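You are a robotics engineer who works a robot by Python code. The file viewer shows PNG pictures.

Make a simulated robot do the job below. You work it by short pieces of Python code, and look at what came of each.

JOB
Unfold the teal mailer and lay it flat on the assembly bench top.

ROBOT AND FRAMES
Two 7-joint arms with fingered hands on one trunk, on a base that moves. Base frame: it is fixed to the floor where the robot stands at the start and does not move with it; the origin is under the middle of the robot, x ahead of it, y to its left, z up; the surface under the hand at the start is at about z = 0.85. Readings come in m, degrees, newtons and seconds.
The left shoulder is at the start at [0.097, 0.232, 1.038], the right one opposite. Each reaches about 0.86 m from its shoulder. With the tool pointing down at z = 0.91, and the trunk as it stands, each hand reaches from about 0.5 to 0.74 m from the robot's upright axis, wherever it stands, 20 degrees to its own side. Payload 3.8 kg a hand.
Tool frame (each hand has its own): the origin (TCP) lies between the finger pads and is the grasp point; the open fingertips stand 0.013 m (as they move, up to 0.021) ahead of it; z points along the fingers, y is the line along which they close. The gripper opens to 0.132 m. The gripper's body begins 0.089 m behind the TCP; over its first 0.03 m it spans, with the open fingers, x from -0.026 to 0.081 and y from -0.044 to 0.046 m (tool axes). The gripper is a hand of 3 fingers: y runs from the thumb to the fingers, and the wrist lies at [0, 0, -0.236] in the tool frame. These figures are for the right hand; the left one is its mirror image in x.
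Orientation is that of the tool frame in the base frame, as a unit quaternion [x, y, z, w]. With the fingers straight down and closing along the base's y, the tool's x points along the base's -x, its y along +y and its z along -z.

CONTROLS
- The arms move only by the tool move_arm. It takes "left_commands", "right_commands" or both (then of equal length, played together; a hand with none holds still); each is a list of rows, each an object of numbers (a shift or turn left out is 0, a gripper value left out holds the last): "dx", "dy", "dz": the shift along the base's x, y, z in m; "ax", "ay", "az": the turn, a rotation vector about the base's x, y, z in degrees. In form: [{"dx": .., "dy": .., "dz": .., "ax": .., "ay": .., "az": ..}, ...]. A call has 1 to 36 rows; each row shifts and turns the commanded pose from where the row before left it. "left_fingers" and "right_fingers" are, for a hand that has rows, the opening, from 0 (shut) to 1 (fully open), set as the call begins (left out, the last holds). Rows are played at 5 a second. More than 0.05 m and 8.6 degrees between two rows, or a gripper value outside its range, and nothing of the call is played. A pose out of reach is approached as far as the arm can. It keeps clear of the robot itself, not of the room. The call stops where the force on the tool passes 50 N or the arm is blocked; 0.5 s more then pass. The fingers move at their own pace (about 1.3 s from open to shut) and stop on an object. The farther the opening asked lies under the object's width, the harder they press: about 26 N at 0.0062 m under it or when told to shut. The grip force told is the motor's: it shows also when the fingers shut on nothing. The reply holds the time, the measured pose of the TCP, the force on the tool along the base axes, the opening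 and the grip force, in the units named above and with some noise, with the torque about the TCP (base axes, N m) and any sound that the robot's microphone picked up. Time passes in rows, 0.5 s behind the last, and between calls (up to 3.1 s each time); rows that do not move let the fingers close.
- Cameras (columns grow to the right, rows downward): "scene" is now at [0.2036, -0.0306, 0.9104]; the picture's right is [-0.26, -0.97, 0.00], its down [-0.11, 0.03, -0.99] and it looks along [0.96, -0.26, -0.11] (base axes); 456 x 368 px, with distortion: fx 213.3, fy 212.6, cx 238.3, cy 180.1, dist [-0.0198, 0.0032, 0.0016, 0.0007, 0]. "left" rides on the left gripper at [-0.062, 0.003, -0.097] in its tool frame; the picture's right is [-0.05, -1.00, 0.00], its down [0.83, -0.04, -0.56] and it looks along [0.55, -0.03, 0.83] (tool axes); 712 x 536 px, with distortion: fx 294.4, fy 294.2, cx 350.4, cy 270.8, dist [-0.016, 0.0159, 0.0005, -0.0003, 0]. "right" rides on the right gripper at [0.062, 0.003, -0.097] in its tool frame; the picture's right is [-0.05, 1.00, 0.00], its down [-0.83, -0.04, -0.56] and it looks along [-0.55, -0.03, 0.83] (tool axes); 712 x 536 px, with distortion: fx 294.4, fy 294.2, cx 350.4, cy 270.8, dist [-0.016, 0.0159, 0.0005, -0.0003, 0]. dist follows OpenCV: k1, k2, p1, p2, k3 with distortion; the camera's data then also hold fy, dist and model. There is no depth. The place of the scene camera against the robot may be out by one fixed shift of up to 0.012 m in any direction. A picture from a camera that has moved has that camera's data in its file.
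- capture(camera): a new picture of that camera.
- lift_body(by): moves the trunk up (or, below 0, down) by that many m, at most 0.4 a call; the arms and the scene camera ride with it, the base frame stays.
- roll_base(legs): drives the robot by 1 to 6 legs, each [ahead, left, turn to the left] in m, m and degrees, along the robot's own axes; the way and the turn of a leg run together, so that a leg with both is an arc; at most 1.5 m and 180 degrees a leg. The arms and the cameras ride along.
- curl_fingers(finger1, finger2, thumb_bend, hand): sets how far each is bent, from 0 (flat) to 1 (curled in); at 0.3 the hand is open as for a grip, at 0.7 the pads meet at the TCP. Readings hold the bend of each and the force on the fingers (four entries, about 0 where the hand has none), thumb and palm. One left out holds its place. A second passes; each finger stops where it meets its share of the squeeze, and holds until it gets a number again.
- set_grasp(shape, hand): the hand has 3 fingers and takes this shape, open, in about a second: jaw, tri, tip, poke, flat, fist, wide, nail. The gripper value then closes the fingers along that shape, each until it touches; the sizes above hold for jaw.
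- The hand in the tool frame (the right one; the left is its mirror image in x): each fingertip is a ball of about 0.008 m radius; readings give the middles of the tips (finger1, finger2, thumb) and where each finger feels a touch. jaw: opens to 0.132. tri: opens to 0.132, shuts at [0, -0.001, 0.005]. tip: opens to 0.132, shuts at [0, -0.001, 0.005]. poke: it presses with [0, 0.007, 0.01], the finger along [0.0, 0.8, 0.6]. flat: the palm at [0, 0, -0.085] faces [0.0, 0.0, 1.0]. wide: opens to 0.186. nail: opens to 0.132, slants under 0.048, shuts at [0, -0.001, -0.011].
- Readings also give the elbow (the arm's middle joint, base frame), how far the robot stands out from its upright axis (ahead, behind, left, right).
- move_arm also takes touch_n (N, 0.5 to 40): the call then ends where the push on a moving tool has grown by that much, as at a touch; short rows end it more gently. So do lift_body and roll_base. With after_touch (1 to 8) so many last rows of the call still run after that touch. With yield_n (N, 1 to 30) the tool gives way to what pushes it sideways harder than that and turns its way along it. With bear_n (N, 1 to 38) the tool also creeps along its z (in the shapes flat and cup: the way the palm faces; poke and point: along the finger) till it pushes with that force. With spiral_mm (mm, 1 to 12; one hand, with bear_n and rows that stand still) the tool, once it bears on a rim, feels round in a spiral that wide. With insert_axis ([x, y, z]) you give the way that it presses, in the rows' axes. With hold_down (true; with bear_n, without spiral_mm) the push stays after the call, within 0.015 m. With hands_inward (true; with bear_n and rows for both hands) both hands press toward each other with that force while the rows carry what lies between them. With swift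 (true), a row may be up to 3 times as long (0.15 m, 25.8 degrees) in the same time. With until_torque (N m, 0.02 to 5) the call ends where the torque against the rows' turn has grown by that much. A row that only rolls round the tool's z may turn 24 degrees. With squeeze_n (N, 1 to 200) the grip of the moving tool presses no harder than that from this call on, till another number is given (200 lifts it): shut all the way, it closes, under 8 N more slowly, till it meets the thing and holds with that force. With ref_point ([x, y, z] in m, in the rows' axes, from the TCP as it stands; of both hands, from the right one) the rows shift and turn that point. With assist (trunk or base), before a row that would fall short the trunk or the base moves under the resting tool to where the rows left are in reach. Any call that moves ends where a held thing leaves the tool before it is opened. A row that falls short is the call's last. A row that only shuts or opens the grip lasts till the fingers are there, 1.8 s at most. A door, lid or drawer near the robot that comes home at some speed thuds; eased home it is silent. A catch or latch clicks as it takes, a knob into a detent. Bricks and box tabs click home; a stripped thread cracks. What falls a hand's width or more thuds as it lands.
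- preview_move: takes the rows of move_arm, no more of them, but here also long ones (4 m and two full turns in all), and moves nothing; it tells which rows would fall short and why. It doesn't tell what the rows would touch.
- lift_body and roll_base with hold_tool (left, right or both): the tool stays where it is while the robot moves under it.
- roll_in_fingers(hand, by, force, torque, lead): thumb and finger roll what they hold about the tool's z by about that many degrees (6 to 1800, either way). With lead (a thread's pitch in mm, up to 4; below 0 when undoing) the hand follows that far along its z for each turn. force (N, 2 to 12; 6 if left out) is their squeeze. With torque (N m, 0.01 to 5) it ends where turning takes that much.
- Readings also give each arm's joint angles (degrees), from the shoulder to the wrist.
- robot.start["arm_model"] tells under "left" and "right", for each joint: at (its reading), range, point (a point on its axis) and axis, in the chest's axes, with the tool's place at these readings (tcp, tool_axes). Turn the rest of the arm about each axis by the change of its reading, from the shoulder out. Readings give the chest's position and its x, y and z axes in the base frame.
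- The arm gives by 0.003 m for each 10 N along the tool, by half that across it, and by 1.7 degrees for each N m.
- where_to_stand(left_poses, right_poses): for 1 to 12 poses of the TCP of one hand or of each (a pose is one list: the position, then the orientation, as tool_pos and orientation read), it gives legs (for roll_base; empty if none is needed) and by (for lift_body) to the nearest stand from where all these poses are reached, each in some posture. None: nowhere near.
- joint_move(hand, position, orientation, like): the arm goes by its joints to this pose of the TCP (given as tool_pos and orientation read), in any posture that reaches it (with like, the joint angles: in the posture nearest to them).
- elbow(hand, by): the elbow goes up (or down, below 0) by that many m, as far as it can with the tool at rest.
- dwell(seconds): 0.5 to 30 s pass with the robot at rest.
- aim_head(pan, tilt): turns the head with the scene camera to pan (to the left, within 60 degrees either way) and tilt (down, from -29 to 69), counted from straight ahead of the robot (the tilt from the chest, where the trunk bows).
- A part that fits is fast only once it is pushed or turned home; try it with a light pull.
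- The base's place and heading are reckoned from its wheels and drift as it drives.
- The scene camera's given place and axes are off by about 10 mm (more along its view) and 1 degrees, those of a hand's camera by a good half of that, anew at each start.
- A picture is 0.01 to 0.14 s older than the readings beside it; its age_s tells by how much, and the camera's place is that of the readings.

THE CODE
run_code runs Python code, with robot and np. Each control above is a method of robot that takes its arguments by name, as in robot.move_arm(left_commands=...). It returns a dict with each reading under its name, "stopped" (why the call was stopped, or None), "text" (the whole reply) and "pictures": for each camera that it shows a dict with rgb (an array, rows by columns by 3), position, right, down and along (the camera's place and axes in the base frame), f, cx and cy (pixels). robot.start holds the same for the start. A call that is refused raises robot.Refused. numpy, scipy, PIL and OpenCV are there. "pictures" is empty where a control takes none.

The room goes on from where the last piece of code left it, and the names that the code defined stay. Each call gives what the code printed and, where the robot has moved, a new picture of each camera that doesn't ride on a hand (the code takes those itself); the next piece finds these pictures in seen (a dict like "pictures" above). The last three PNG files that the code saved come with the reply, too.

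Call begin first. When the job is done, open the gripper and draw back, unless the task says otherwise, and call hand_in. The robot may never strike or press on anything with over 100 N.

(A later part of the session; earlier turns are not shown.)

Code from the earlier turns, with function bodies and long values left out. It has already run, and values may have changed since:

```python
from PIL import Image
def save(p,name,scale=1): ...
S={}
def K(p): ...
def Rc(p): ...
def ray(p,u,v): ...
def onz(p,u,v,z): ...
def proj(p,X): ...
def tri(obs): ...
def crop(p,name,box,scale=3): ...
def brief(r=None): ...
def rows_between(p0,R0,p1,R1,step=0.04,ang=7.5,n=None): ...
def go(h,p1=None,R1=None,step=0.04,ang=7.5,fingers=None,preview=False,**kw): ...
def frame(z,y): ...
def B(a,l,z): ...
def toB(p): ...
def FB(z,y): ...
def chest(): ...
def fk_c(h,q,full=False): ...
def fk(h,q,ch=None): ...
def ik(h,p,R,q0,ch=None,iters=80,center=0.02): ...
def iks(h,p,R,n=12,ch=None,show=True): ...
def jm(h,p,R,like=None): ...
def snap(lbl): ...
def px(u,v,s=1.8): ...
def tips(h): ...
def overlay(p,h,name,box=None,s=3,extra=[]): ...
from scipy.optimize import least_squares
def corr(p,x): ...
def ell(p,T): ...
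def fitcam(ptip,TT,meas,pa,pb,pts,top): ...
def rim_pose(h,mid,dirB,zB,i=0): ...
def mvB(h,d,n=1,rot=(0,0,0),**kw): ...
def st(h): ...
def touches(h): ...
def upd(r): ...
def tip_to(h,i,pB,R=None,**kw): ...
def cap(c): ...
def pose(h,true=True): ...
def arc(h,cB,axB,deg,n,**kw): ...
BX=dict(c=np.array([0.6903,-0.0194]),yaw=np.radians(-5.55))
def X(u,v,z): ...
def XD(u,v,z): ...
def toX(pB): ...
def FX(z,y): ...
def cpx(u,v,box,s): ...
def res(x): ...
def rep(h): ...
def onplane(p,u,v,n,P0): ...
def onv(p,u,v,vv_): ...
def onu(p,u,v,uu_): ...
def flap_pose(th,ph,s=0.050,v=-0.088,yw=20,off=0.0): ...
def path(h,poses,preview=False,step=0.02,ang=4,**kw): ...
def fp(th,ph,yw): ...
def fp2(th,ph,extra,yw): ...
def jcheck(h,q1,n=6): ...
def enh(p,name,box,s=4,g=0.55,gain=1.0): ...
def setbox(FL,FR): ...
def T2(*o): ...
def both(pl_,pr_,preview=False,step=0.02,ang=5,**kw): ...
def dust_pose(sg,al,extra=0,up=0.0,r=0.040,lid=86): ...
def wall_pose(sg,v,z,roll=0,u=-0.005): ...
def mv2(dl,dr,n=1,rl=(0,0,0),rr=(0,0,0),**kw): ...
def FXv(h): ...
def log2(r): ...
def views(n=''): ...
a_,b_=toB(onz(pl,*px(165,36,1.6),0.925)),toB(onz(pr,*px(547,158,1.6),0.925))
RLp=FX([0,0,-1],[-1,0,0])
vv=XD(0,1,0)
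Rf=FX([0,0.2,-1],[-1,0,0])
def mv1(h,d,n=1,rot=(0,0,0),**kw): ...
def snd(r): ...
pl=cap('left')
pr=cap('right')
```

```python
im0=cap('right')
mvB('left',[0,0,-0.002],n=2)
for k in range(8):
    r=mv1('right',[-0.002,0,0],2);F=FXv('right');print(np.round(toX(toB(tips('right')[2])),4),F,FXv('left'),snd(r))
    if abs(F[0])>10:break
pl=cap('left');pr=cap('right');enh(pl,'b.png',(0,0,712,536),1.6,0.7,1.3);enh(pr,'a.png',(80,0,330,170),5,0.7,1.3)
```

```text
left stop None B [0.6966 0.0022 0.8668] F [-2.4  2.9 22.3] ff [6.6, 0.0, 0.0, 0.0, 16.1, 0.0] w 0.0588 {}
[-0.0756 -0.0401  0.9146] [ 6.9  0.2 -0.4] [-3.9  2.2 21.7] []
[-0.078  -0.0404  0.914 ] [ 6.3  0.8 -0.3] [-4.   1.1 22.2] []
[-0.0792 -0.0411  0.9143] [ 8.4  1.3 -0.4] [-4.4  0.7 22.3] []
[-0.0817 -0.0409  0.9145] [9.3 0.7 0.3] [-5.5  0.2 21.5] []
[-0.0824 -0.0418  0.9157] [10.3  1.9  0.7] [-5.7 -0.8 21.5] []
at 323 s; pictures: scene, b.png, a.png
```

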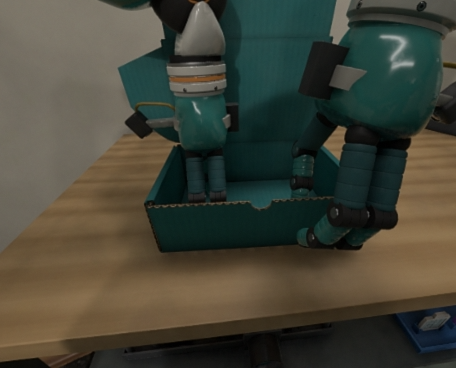

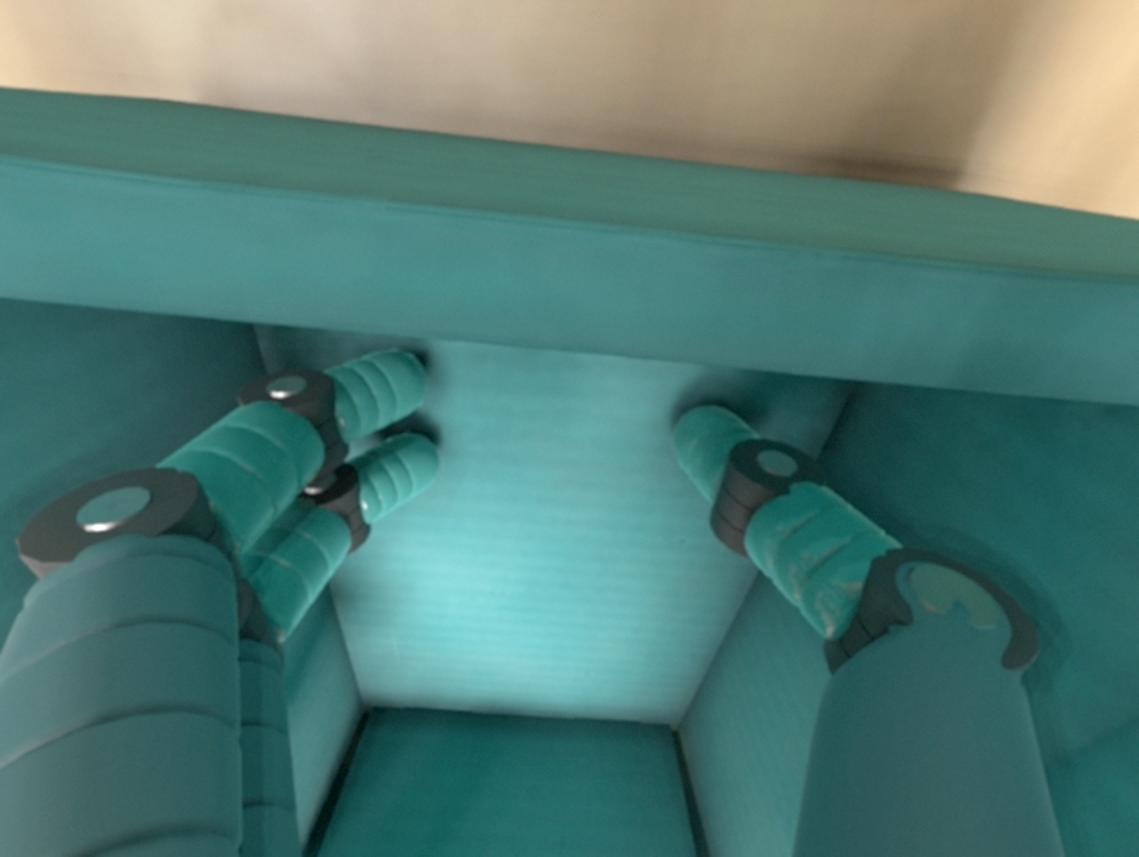

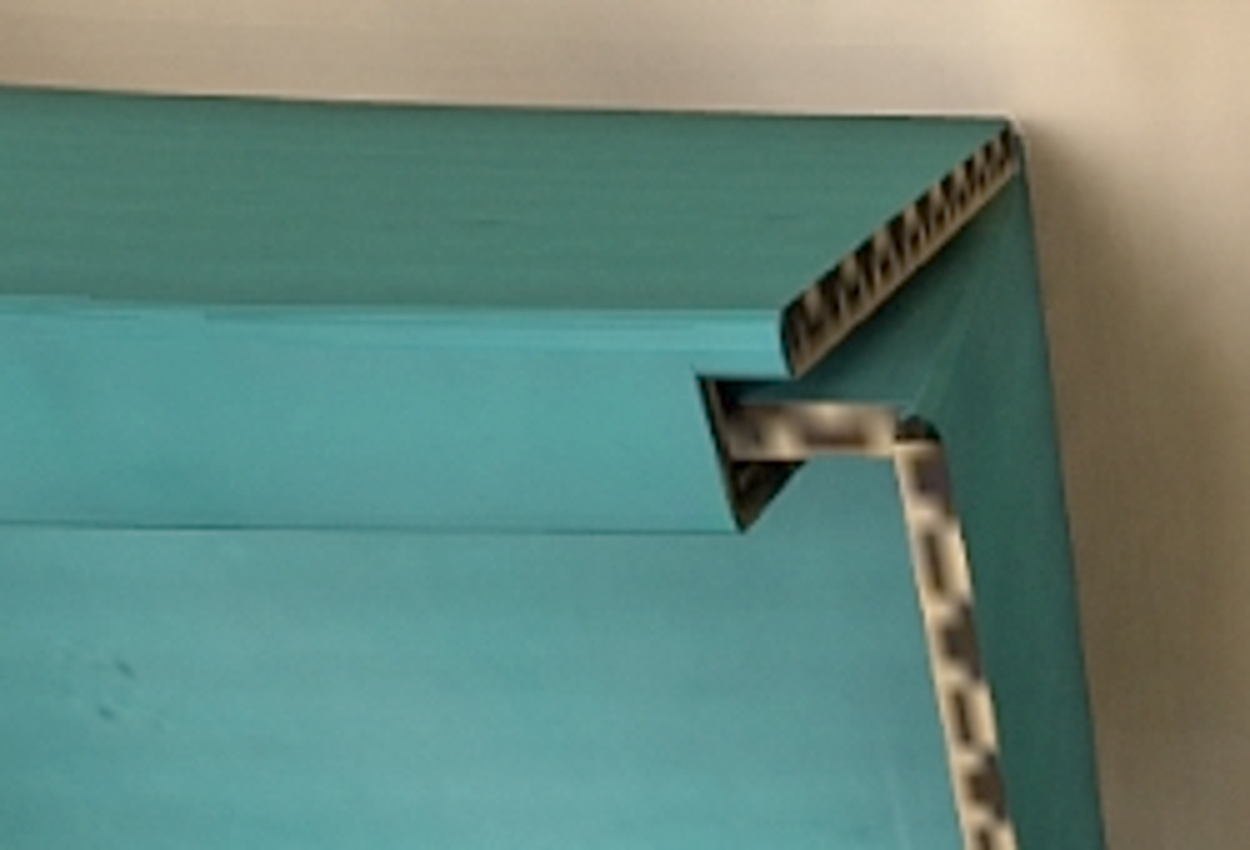

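```python
mv1('right',[0.022,0,0],6);mv1('right',[0,0,0.06],4)
ps=cap('scene');crop(ps,'s.png',(120,130,400,280),4)
upd(robot.move_arm(right_commands=[{}]*4,right_fingers=0.0));st('left')
Rp=FX([0.55,0.3,-0.8],[-1,0,0])
go('right',B(*X(0.0,-0.06,1.02)),Rp,preview=True)
```

```text
left stop None B [ 0.6946 -0.001   0.8668] F [-3.1 -1.2 19.8] ff [3.4, 3.9, 0.1, 0.0, 12.4, 0.1] w 0.0596 {}
every row is in reach
right fingertips at the last pose, as now bent (base frame): [[0.647, -0.299, 1.012], [0.651, -0.277, 1.021], [0.652, -0.29, 1.02]]
at 329 s; pictures: scene, s.png
```

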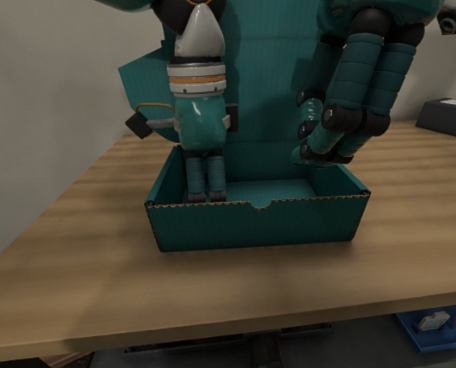

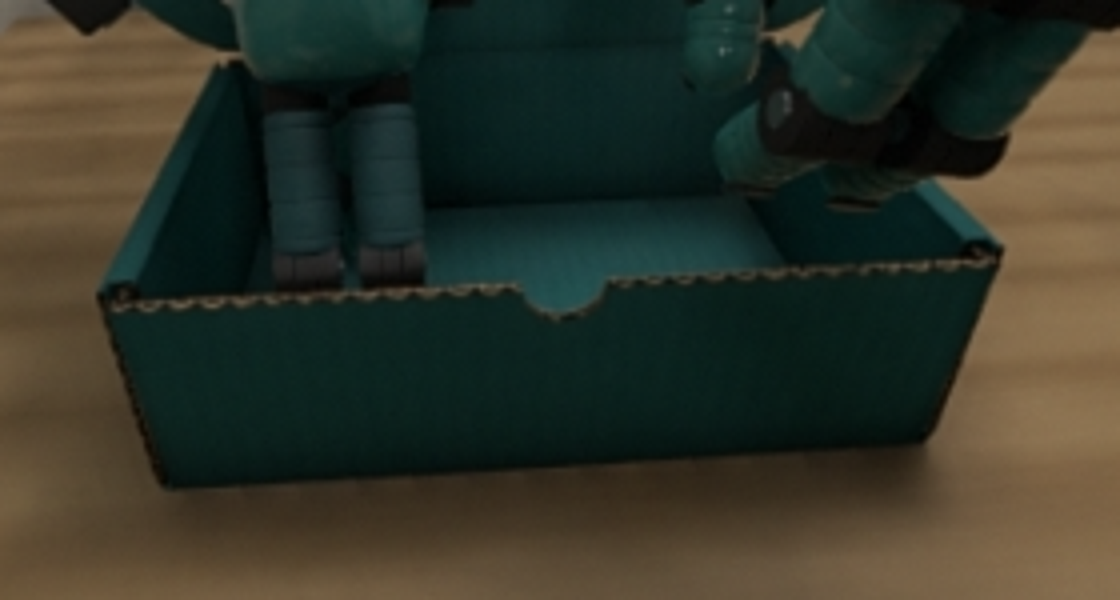

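```python
Rp=FX([0.62,0.25,-0.75],[-1,0,0])
go('right',B(*X(0.01,-0.06,1.0)),Rp,step=0.02)
for k in range(5):
    r=mv1('right',[0.02,0,0],5);print(FXv('right'),FXv('left'),snd(r));rep('right')
mv1('right',[-0.08,0,0.02],6)
upd(robot.aim_head(pan=-6,tilt=25));save(cap('scene'),'s.png',2.5)
```

```text
right stop None pos [ 0.6583 -0.2934  1.0011] err [-0.0008 -0.0007  0.0011] aerr 0.3 F [0.2, 0.5, 0.6] w 0.0 17.6
[0.1 0.1 0.2] [-3.4 -0.7 19.8] []
  tips [[0.0302, -0.0697, 0.9931], [0.0287, -0.0462, 1.0014], [0.0314, -0.0599, 1.0012]] touch []
[-0.3 -0.4 -0.1] [-3.2 -0.9 21.2] []
  tips [[0.0496, -0.0705, 0.9921], [0.0481, -0.047, 1.0004], [0.0508, -0.0607, 1.0001]] touch [None, None, [0.0649, -0.0772, 1.0514]]
[-0.6 -0.4 -0.2] [-3.  -0.3 20.9] []
  tips [[0.0692, -0.0694, 0.9935], [0.0677, -0.0459, 1.0018], [0.0704, -0.0595, 1.0016]] touch []
[-1.2  0.3  0.1] [-3.2 -1.4 20.1] []
  tips [[0.0901, -0.068, 0.9916], [0.0887, -0.046, 0.9991], [0.0925, -0.0581, 0.9999]] touch []
[-1.4  0.2  0.3] [-2.5 -1.5 19.3] []
  tips [[0.1083, -0.0691, 0.9943], [0.1081, -0.0472, 1.0006], [0.1103, -0.0592, 1.0011]] touch []
at 344 s; pictures: scene, s.png
```

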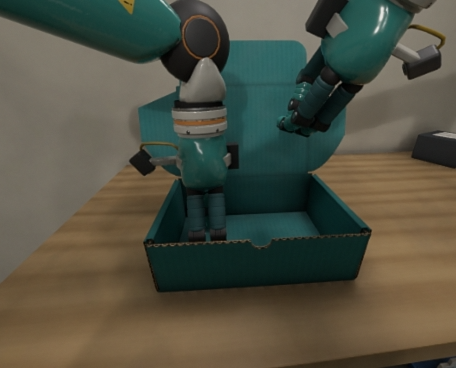

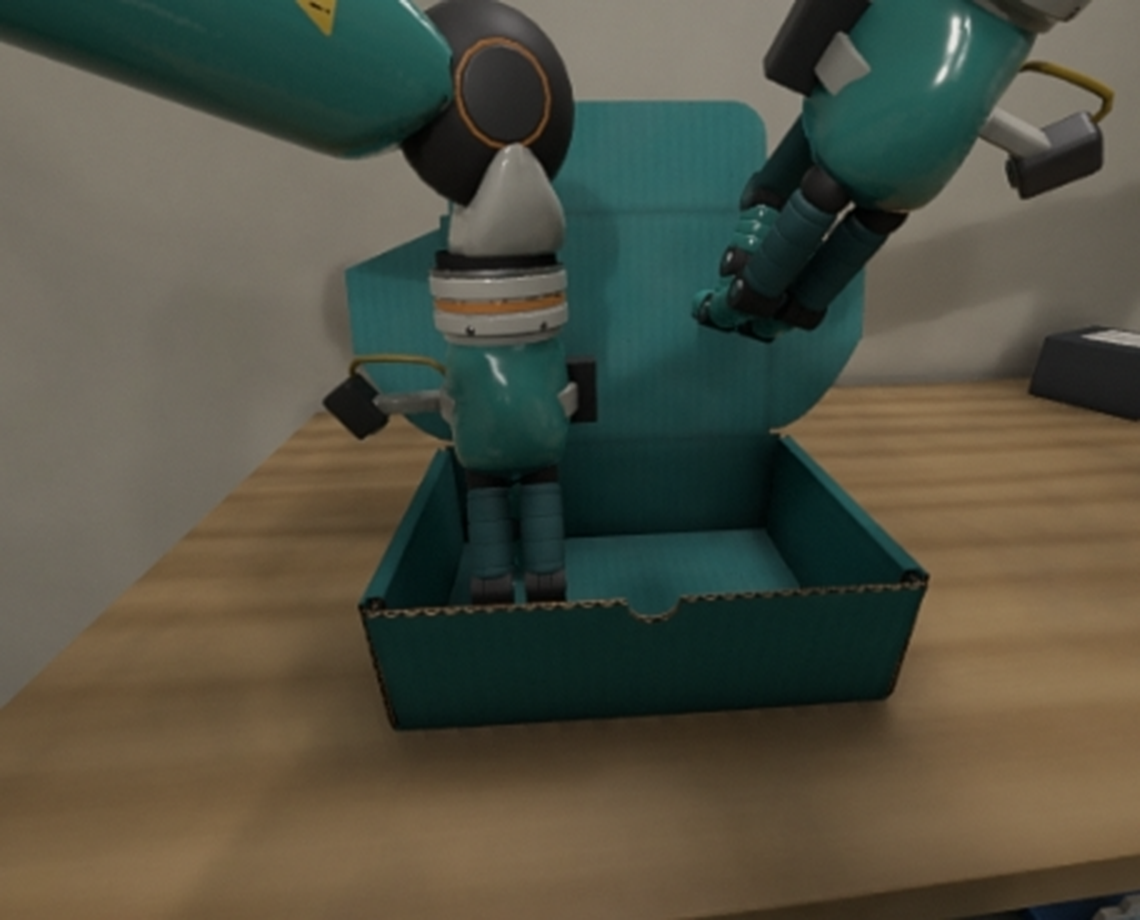

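```python
go('right',B(*X(-0.02,-0.22,1.05)),FX([0.2,0.3,-0.9],[-1,0,0]),step=0.03)
mv1('left',[0,0,0.012],3);go('left',B(*X(-0.01,0.04,0.99)),RLp,step=0.025)
go('left',B(*X(-0.02,0.0,1.01)),FX([0,0,-1],[-0.5,-0.87,0]))
ims=[]
for sh,f in(('tip',1.0),('tip',0.85),('nail',0.85)):
    upd(robot.set_grasp(shape=sh,hand='left'));upd(robot.move_arm(left_commands=[{}]*4,left_fingers=f));upd(robot.dwell(seconds=.6));print(sh,f,S['left_fingertips'],S['left_grip_width'],S['left_bend'])
    ims.append(np.array(Image.fromarray(cap('scene')['rgb']).crop((130,0,370,200)).resize((600,500),Image.BICUBIC)))
Image.fromarray(np.hstack(ims)).save('m.png')
pl=cap('left');overlay(pl,'left','b.png',None,1.8)
```

```text
right stop None pos [ 0.5952 -0.4355  1.0496] err [ 0.0016  0.0063 -0.0004] aerr 0.5 F [0.5, 0.0, -0.3] w 0.0 18.0
left stop None pos [ 0.6627 -0.1905  0.9919] err [0.0005 0.0003 0.0019] aerr 0.1 F [0.5, 0.3, 0.7] w 0.0597 0.0
left stop None pos [ 0.6442 -0.2275  1.0068] err [ 0.0009 -0.     -0.0032] aerr 0.2 F [-0.1, 0.1, -0.1] w 0.0597 0.0
tip 1.0 [[-0.0113, 0.0744, 0.0056], [0.0119, 0.0736, 0.0055], [0.0004, -0.0749, 0.0034]] 0.1318 [0.3, 0.3, 0.29]
tip 0.85 [[-0.013, 0.0641, 0.0052], [0.0119, 0.064, 0.0045], [-0.0003, -0.065, 0.0037]] 0.1094 [0.36, 0.36, 0.38]
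nail 0.85 [[-0.0113, 0.0647, 0.005], [0.0118, 0.0644, 0.005], [0.0001, -0.0648, 0.004]] 0.1115 [0.36, 0.36, 0.36]
at 366 s; pictures: scene, m.png, b.png
```

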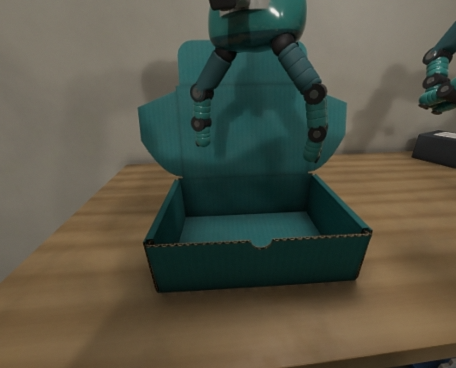

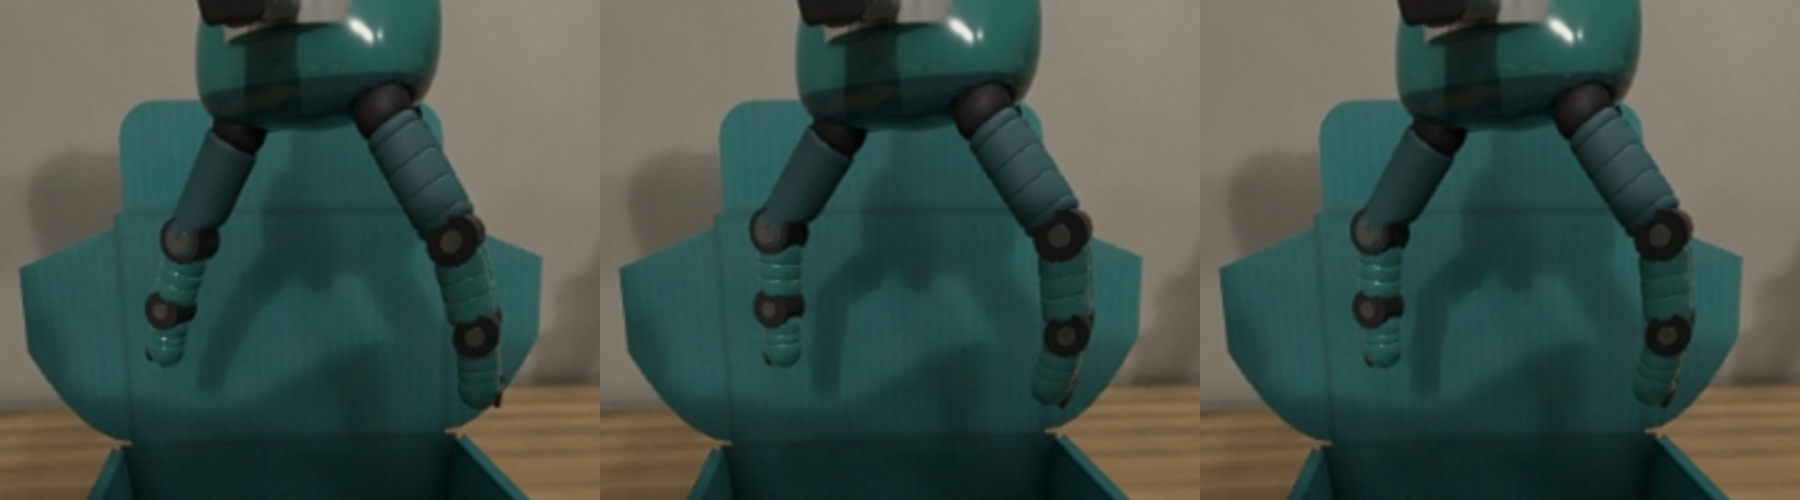

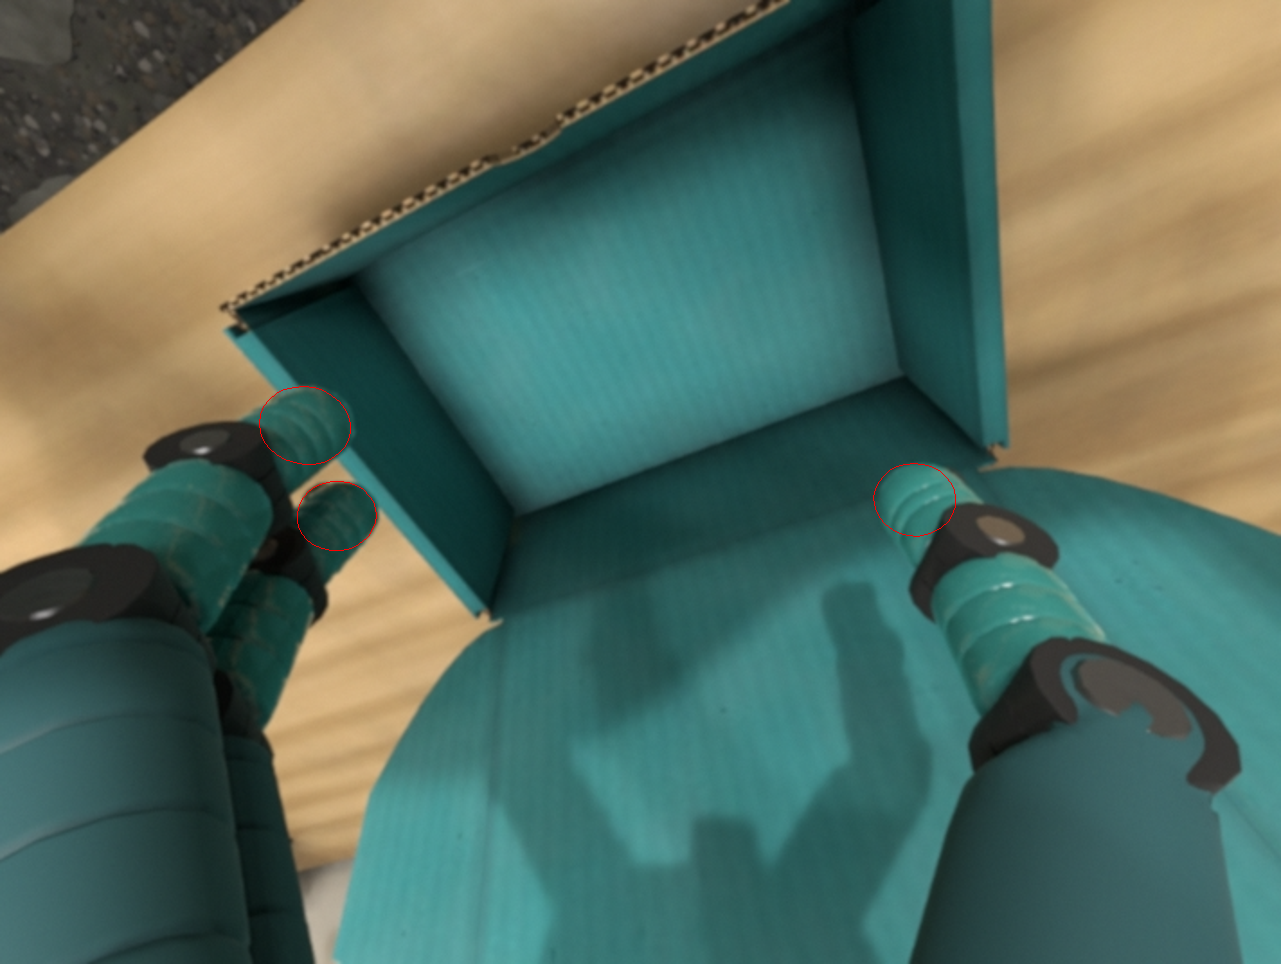

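```python
upd(robot.set_grasp(shape='jaw',hand='left'));upd(robot.move_arm(left_commands=[{}]*4,left_fingers=0.7))
Q={n:toB(onz(pl,*px(*uv),0.9245)) for n,uv in dict(FR=(224,330),BR=(479,617),BL=(1008,446)).items()};print(Q)
d=Q['BL']-Q['BR'];yaw=np.arctan2(-d[0],d[1]);d2=Q['BR']-Q['FR'];print(np.degrees(yaw),np.degrees(np.arctan2(d2[1],d2[0])),np.linalg.norm(d),np.linalg.norm(d2))
BX.update(c=((Q['FR']+Q['BL'])/2)[:2],yaw=yaw);print(BX)
t=np.radians(55)
pN,RN=rim_pose('left',X(0,-0.098,0.886),XD(-1,0,0),XD(0,-np.sin(t),-np.cos(t)),i=1);iks('left',pN,RN,n=8);print(S['left_joint angles'])
t=np.radians(72)
upd(robot.move_arm(right_commands=[{}]*5,right_fingers=0.6));upd(robot.dwell(seconds=.5))
for dd,i in((1,1),(-1,0)):
    pH,RH=rim_pose('right',X(0,-0.115,0.934),XD(dd,0,0),XD(0,np.sin(t),-np.cos(t)),i=i);print(dd);iks('right',pH,RH,n=8)
print(S['right_joint angles'])
```

```text
{'FR': array([ 0.6136, -0.1731,  0.9245]), 'BR': array([ 0.7642, -0.1754,  0.9245]), 'BL': array([0.7721, 0.0574, 0.9245])}
-1.950421498364539 -0.8754479397924356 0.23287862964855477 0.15062203811256308
{'c': array([ 0.6928, -0.0578]), 'yaw': np.float64(-0.0340412769481424)}
left [ 73.  29. -73.  81. -71.  36.  35.] margin 52 elbow [0.5561 0.3022 1.0735]
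left [  58.   20.  -48.   81.   86.  -55. -141.] margin 31 elbow [0.517  0.2812 0.9951]
[114.6, 26.2, -90.2, 79.6, -69.5, 78.9, 135.3]
1
right [  80.   74. -104.   89.   11.   54.  138.] margin 34 elbow [ 0.4606 -0.4904  1.1967]
right [ 29.  42.  -5.  88. 112. -82.  11.] margin 33 elbow [ 0.3878 -0.4374  0.9621]
right [  95.   69. -128.   89. -151.  -58.  -55.] margin 13 elbow [ 0.4876 -0.4626  1.2349]
right [  29.   37.    0.   88.  -73.   87. -168.] margin 4 elbow [ 0.3892 -0.418   0.9466]
-1
right [ 60.  73. -73.  89. -10.  55. -10.] margin 55 elbow [ 0.4334 -0.5062  1.1413]
right [ 40.  64. -39.  88. -37.  62.   9.] margin 53 elbow [ 0.4049 -0.5003  1.0634]
right [  98.   67. -134.   88. -147.  -60.  137.] margin 13 elbow [ 0.4965 -0.4519  1.2426]
[116.7, 89.9, -106.6, 110.5, -62.4, 58.1, 35.0]
at 375 s; pictures: scene
```

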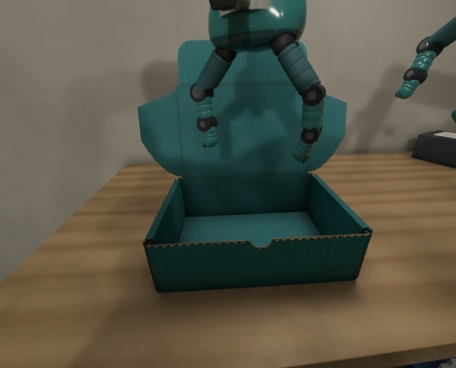

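```python
BX['yaw']=np.radians(-1.5)
t=np.radians(72)
pH,RH=rim_pose('right',X(-0.008,-0.115,0.934),XD(1,0,0),XD(0,np.sin(t),-np.cos(t)),i=1)
pt=pH+B(-0.02,-0.1,0.07);q,e,m=ik('right',pt,RH,[80,74,-104,89,11,54,138]);print(q,e,m);jcheck('right',q)
jm('right',pt,RH,like=q)
go('right',pH+B(0,-0.01,0.025),RH,step=0.02)
t=np.radians(55)
pN,RN=rim_pose('left',X(0,-0.098,0.886),XD(-1,0,0),XD(0,-np.sin(t),-np.cos(t)),i=1)
go('left',B(*X(-0.02,0.0,1.02)),FX([0,-0.3,-1],[-1,0,0]));go('left',pN+B(0,0.03,0.10),RN)
pr=cap('right');overlay(pr,'right','a.png',None,1.8)
```

```text
[ 80.0224  88.6452 -98.81    88.4861   4.0739  68.9072 145.4972] 4.641264201417423e-05 26.502820184068383
  0.0 tcp [ 0.    -0.212  1.049] wrist [-0.044 -0.289  1.268]
  0.2 tcp [-0.023 -0.209  1.024] wrist [-0.029 -0.316  1.234]
  0.4 tcp [-0.039 -0.203  1.01 ] wrist [-0.019 -0.346  1.198]
  0.6 tcp [-0.045 -0.2    1.006] wrist [-0.015 -0.377  1.16 ]
  0.8 tcp [-0.04  -0.204  1.008] wrist [-0.018 -0.41   1.122]
  1.0 tcp [-0.025 -0.218  1.011] wrist [-0.027 -0.443  1.085]
right jm stop None posB [ 0.661  -0.2761  1.0112] err [-0.0011 -0.0008 -0.0003] aerr 0.2 J [78.6, 88.7, -97.1, 88.5, 3.6, 68.7, 146.1]
right stop None pos [ 0.6131 -0.3528  0.9667] err [ 0.0006 -0.0007  0.0002] aerr 0.3 F [0.8, 0.5, 0.3] w 0.079 0.1
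left stop None pos [ 0.6377 -0.2257  1.0205] err [0.0015 0.0005 0.0005] aerr 0.3 F [0.4, 0.7, -1.0] w 0.0926 0.1
left stop None pos [ 0.6365 -0.2909  0.9833] err [-0.0014 -0.0012 -0.0005] aerr 0.3 F [0.2, -0.8, 0.0] w 0.0926 0.0
at 384 s; pictures: scene, a.png
```

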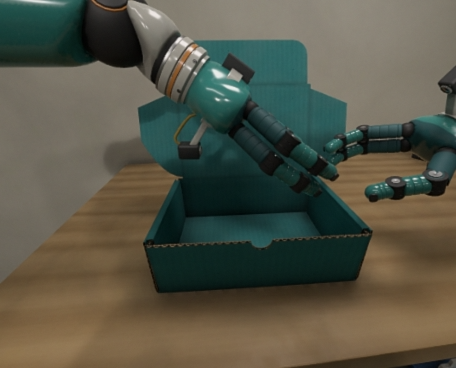

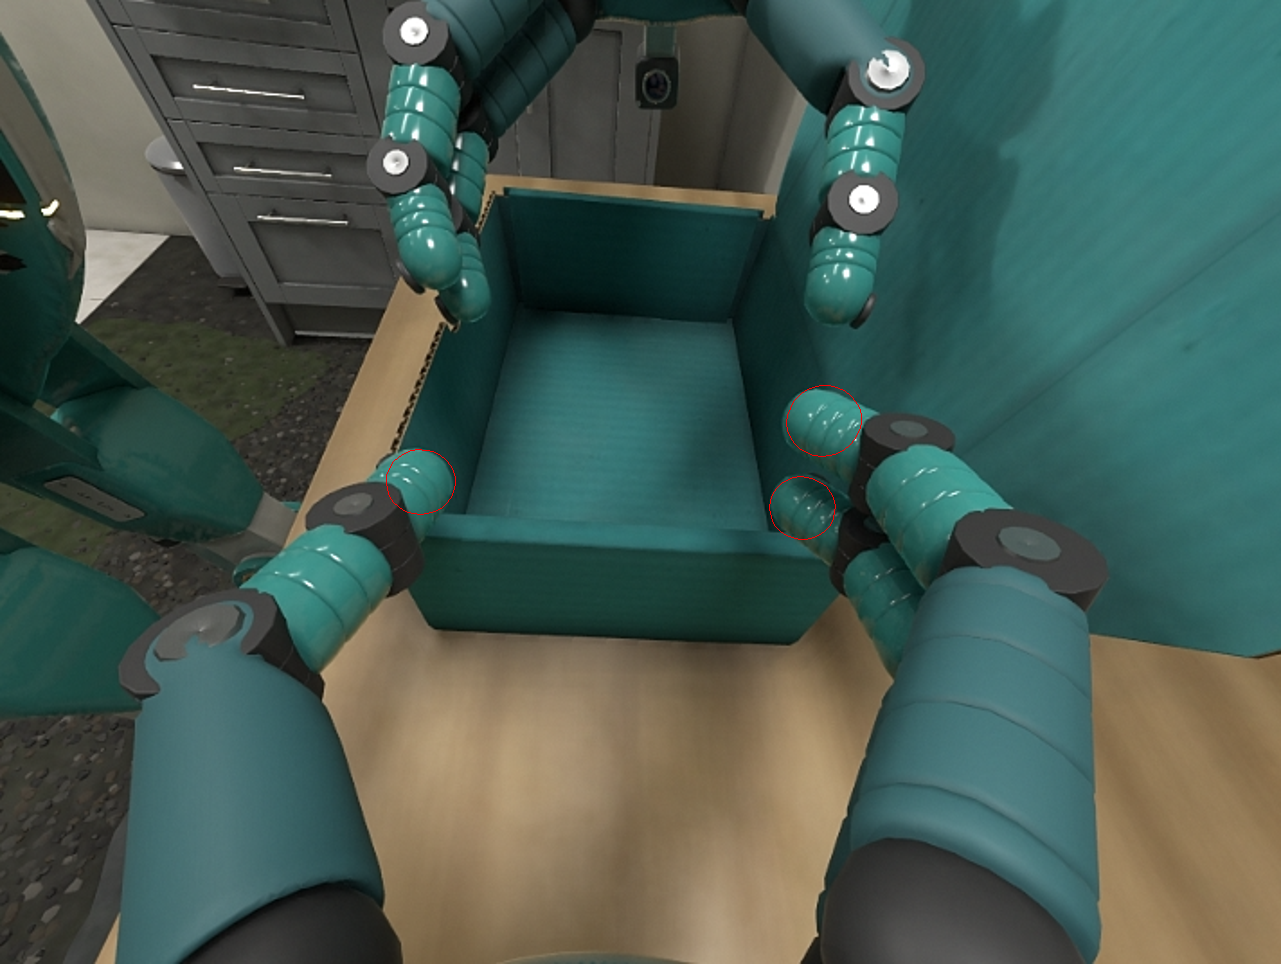

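```python
for n,uv in dict(FRb=(433,628),BRb=(795,644)).items():print(n,toX(toB(onz(pr,*px(*uv),0.851))))
go('left',pN+B(0,0.017,0.0),RN,step=0.012,touch_n=4);go('left',pN+B(0,0.017,0.0),RN);rep('left')
pl=cap('left');overlay(pl,'left','b.png',None,2,extra=[[B(*X(-0.0703,-0.1075,z)) for z in(0.853,0.9245)],[B(*X(0.0703,-0.1075,z)) for z in(0.853,0.9245)]])
pr=cap('right');overlay(pr,'right','a.png',None,1.5)
```

```text
FRb [-0.077  -0.1199  0.851 ]
BRb [ 0.0762 -0.1171  0.851 ]
left stop None pos [ 0.6326 -0.302   0.8858] err [-0.0021  0.0003  0.0019] aerr 0.3 F [-0.3, -0.3, 0.0] w 0.0926 0.1
left stop None pos [ 0.6354 -0.3021  0.8816] err [ 0.0008  0.0001 -0.0023] aerr 0.4 F [-0.5, -0.2, 0.4] w 0.0926 0.1
  tips [[-0.0515, -0.0677, 0.8639], [-0.0546, -0.0808, 0.884], [0.0552, -0.0806, 0.8835]] touch []
at 389 s; pictures: scene, b.png, a.png
```

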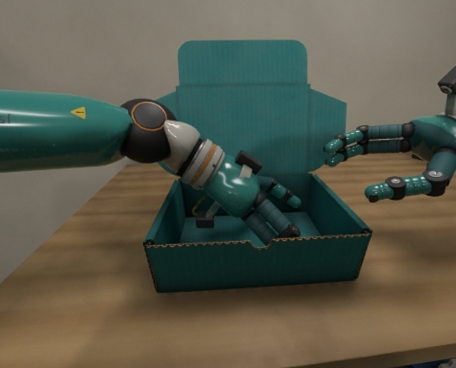

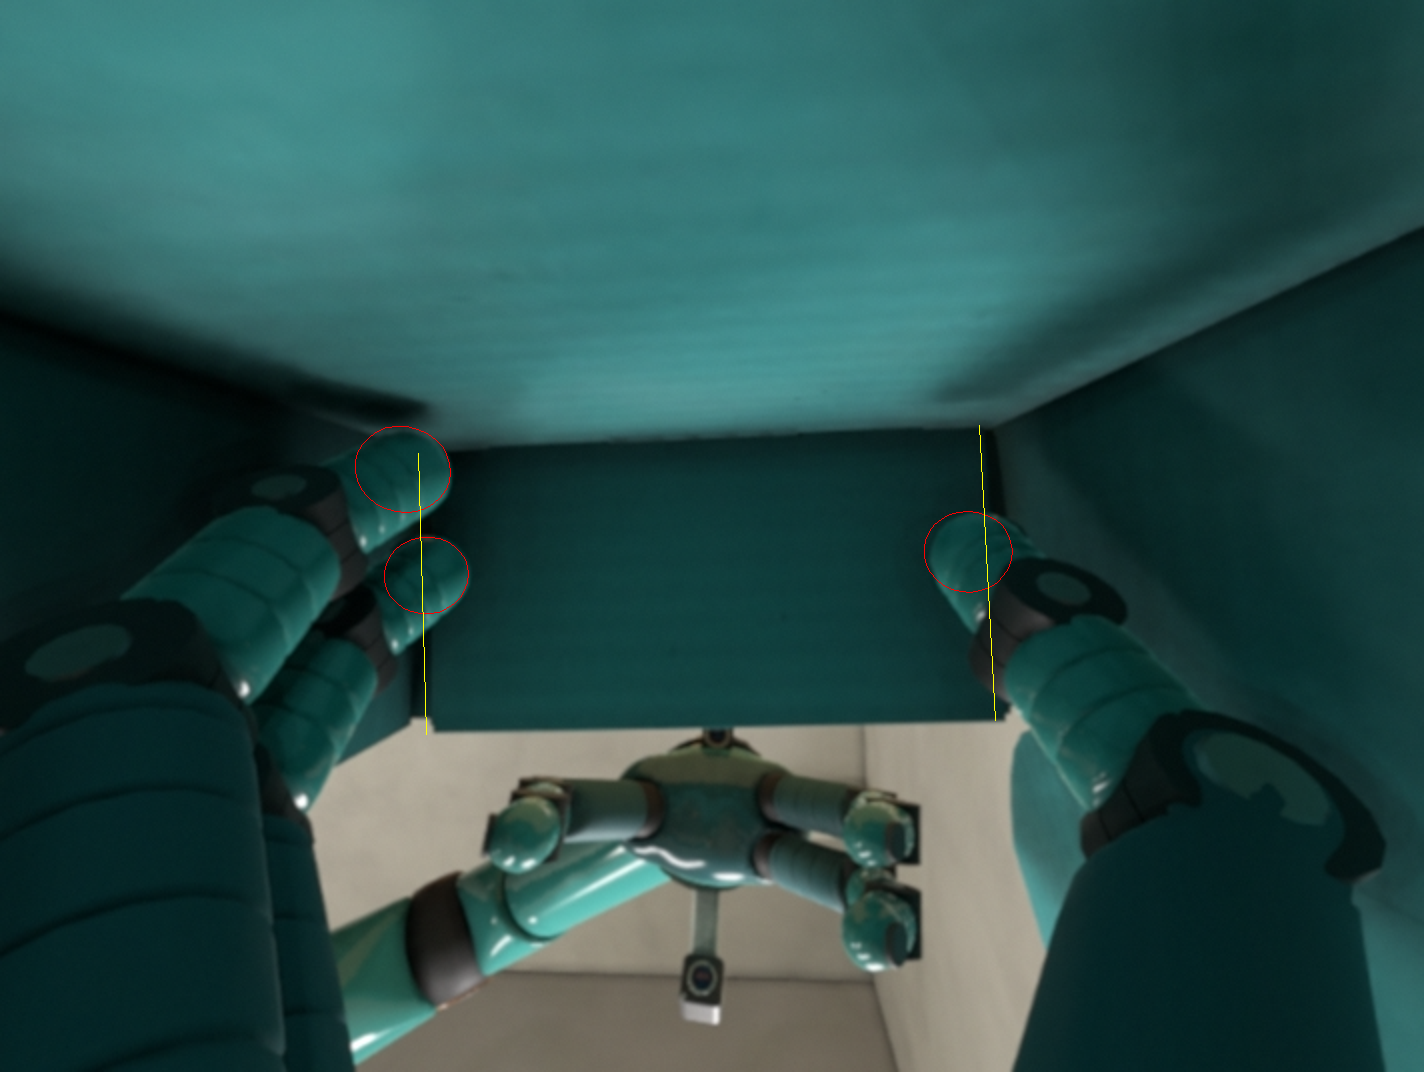

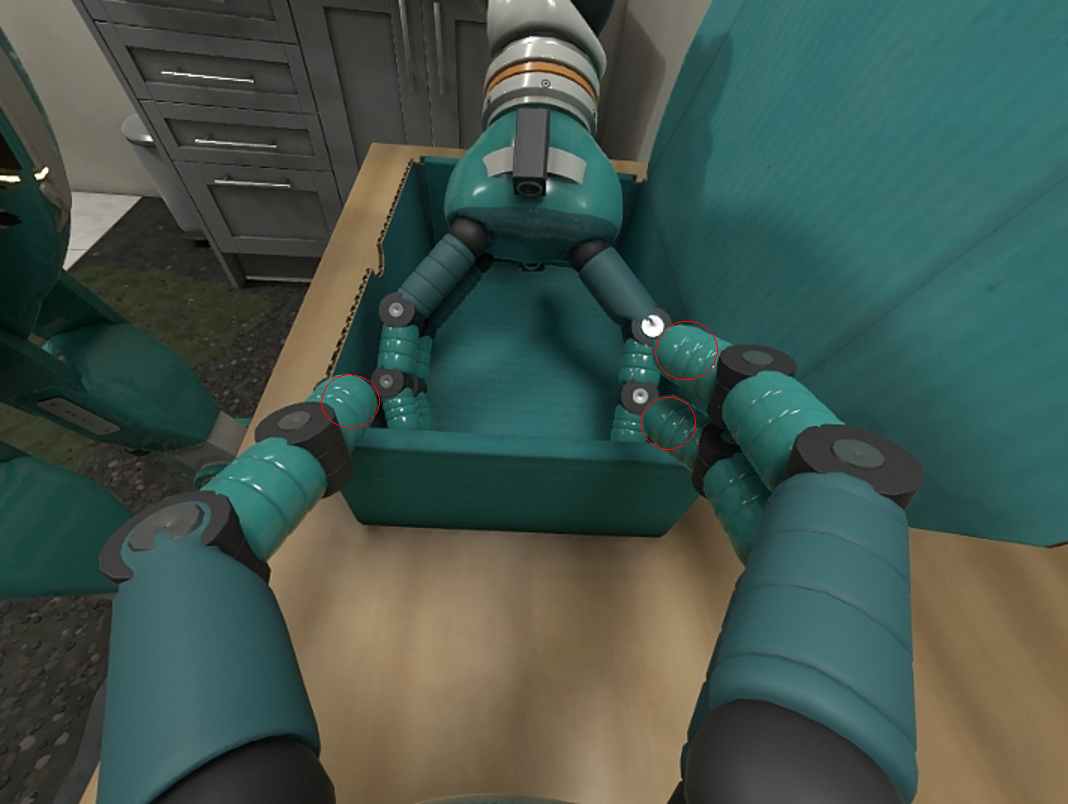

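```python
go('right',pH+B(0,0,0.006),RH,step=0.01);go('right',pH+B(0,0,0.006),RH);rep('right')
mv1('right',[0,0,-0.007],5);st('right');mv1('right',[0,0,-0.006],5);st('right');rep('right')
T=tips('left');m=toX(toB((T[1]+T[2])/2));mv1('left',[0.0013-m[0],-0.094-m[1],0.886-m[2]],4)
upd(robot.move_arm(left_commands=[{}]*5,left_fingers=0.88));upd(robot.dwell(seconds=.5));st('left');rep('left')
pl=cap('left');enh(pl,'b.png',(130,180,580,400),3,0.6,1.8)
pr=cap('right');overlay(pr,'right','a.png',None,1.5)
```

```text
right stop None pos [ 0.6151 -0.3416  0.9496] err [-0.      0.0008  0.0021] aerr 0.3 F [-0.7, 0.5, 0.0] w 0.079 0.0
right stop None pos [ 0.6151 -0.3437  0.947 ] err [-0.     -0.0013 -0.0005] aerr 0.1 F [0.6, -0.1, 0.4] w 0.079 0.0
  tips [[0.0385, -0.109, 0.9634], [0.0403, -0.1164, 0.9395], [-0.0556, -0.1162, 0.9394]] touch []
right stop None B [ 0.6829 -0.1738  0.941 ] F [0.5 0.6 4.6] ff [0.0, 0.3, 0.0, 0.1, 4.3, 0.1] w 0.079 {}
right stop None B [ 0.6827 -0.1725  0.9399] F [-0.7 -1.7 17.5] ff [0.0, 2.3, 0.0, 0.0, 15.0, 0.0] w 0.0797 {}
  tips [[0.0377, -0.1068, 0.9566], [0.0401, -0.1135, 0.9327], [-0.0563, -0.1148, 0.9341]] touch [None, [0.0396, -0.113, 0.927], [-0.0617, -0.1123, 0.9265]]
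left stop None B [ 0.6923 -0.143   0.885 ] F [-1.8  0.1 -2.1] ff [0.0, 1.9, 0.0, 0.0, 3.6, 0.1] w 0.1163 {}
  tips [[-0.0623, -0.0791, 0.8667], [-0.0652, -0.0926, 0.8864], [0.0673, -0.093, 0.8892]] touch [None, [-0.074, -0.0732, 0.8974], [0.0788, -0.0765, 0.8995]]
at 398 s; pictures: scene, b.png, a.png
```

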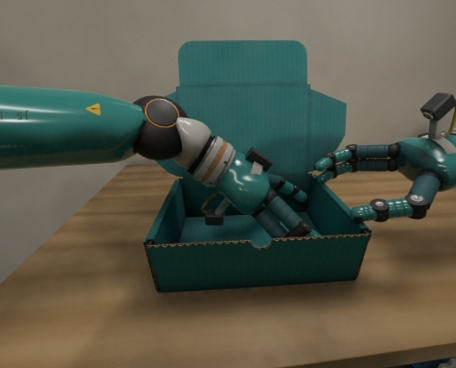

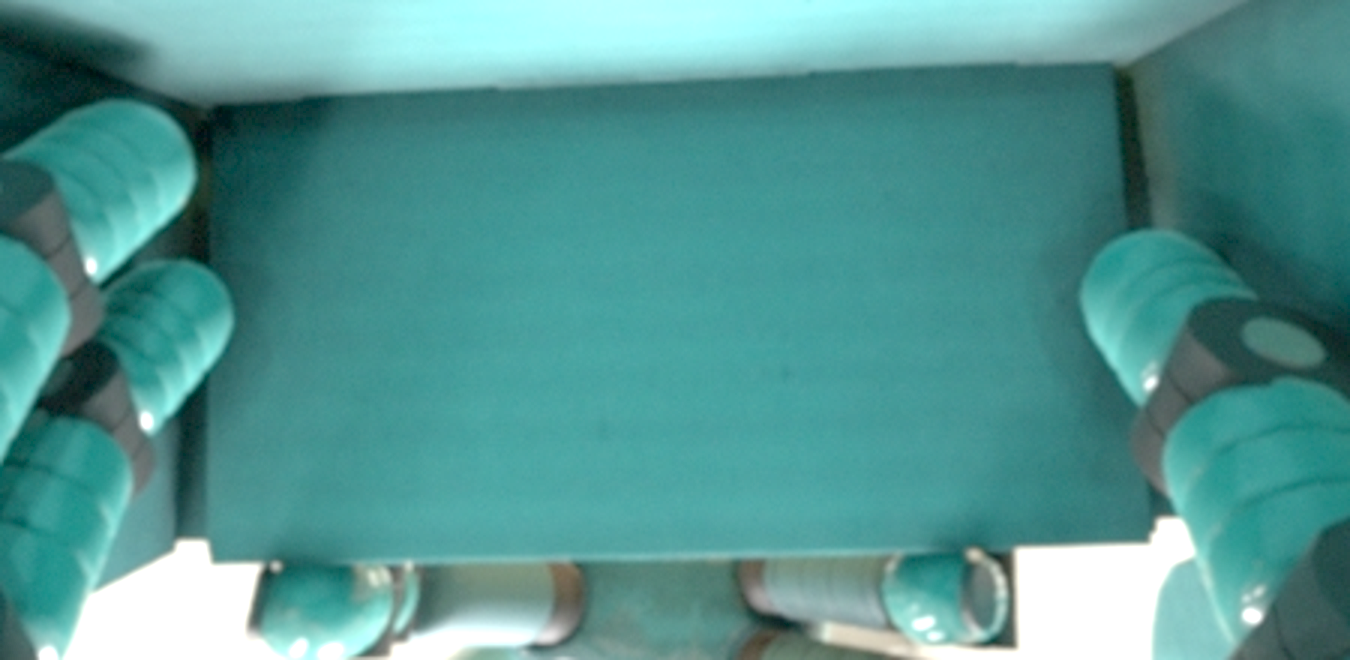

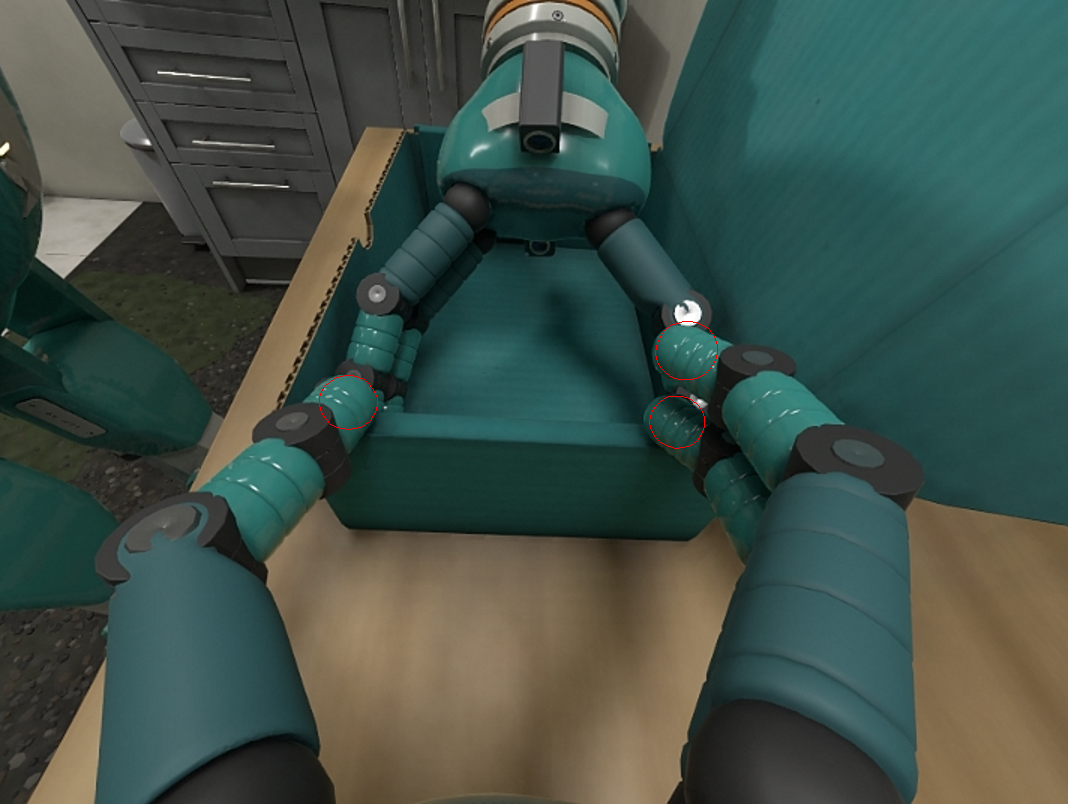

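```python
arc('right',X(-0.02,-0.115,0.927),XD(0,1,0),0.9,2)
for k in range(6):
    r=mv1('left',[0,-0.002,0],2);print(FXv('left'),FXv('right'),S['left_finger forces']);rep('left')
    if FXv('left')[1]>4:break
pl=cap('left');enh(pl,'b.png',(130,180,580,400),3,0.6,1.8)
```

```text
right stop None B [ 0.6831 -0.1726  0.9398] F [-0.1  0.9 16.1] ff [0.0, 3.7, 0.0, 0.0, 11.5, 0.0] w 0.0801 {}
[-3.3  3.3  1.4] [-0.4  0.3 15.2] [0.0, 3.9, 0.0, 0.0, 6.8, 0.0]
  tips [[-0.064, -0.0798, 0.8661], [-0.0659, -0.0916, 0.8866], [0.0667, -0.0935, 0.8884]] touch [None, [-0.0765, -0.0742, 0.898], [0.0767, -0.0767, 0.8991]]
[-2.7  5.2  1.4] [ 0.9 -0.4 15.7] [0.1, 4.6, 0.0, 0.0, 8.0, 0.1]
  tips [[-0.0634, -0.0813, 0.8665], [-0.0666, -0.0944, 0.8856], [0.0676, -0.0962, 0.8882]] touch [None, [-0.0763, -0.0761, 0.8976], [0.0758, -0.0938, 0.8845]]
at 401 s; pictures: scene, b.png
```

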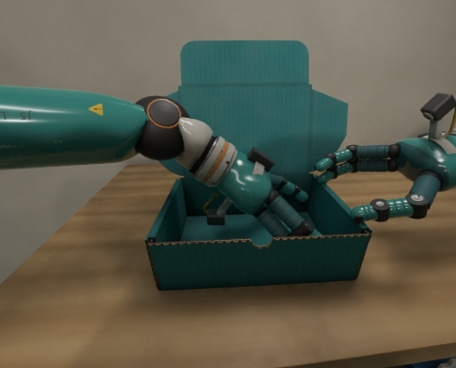

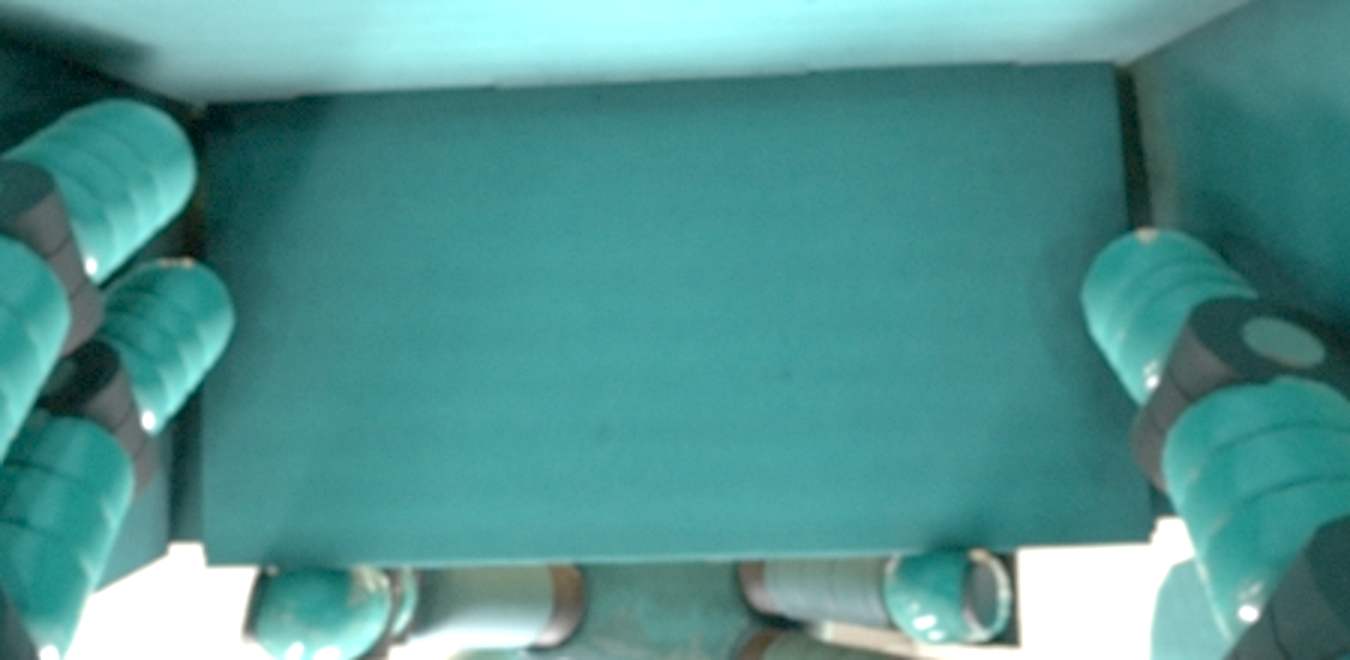

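```python
def fitwall(p,uvs,sg,bx=(130,180),s=3):
    # corners: bottom-front,bottom-back,top-front,top-back
    def f(x):
        u0,v0,yw,w,z0=x;P=[(u0-w/2,v0-yw*w/2,z0),(u0+w/2,v0+yw*w/2,z0),(u0-w/2,v0-yw*w/2,z0+0.072),(u0+w/2,v0+yw*w/2,z0+0.072)]
        return np.r_[np.concatenate([proj(p,B(*X(*a)))[0]-cpx(*uv,bx,s) for a,uv in zip(P,uvs)]),(w-0.1395)/0.0003]
    o=least_squares(f,[0,sg*0.1075,0,0.139,0.853],x_scale=0.001);print('u0,v0,slope,w,z0',o.x,np.round(o.fun,1))
fitwall(pl,[(204,104),(1114,63),(206,566),(1151,541)],-1);rep('right')
```

```text
u0,v0,slope,w,z0 [ 0.0017 -0.1086 -0.0191  0.1397  0.8532] [-1.5  0.2  0.9 -2.3  2.7  2.2 -2.1 -0.   0.7]
  tips [[0.0374, -0.1072, 0.955], [0.0392, -0.1139, 0.932], [-0.0576, -0.115, 0.933]] touch [None, [0.0395, -0.1142, 0.9264], [-0.0617, -0.113, 0.9264]]
at 401 s; pictures: none, as the robot has not moved
```

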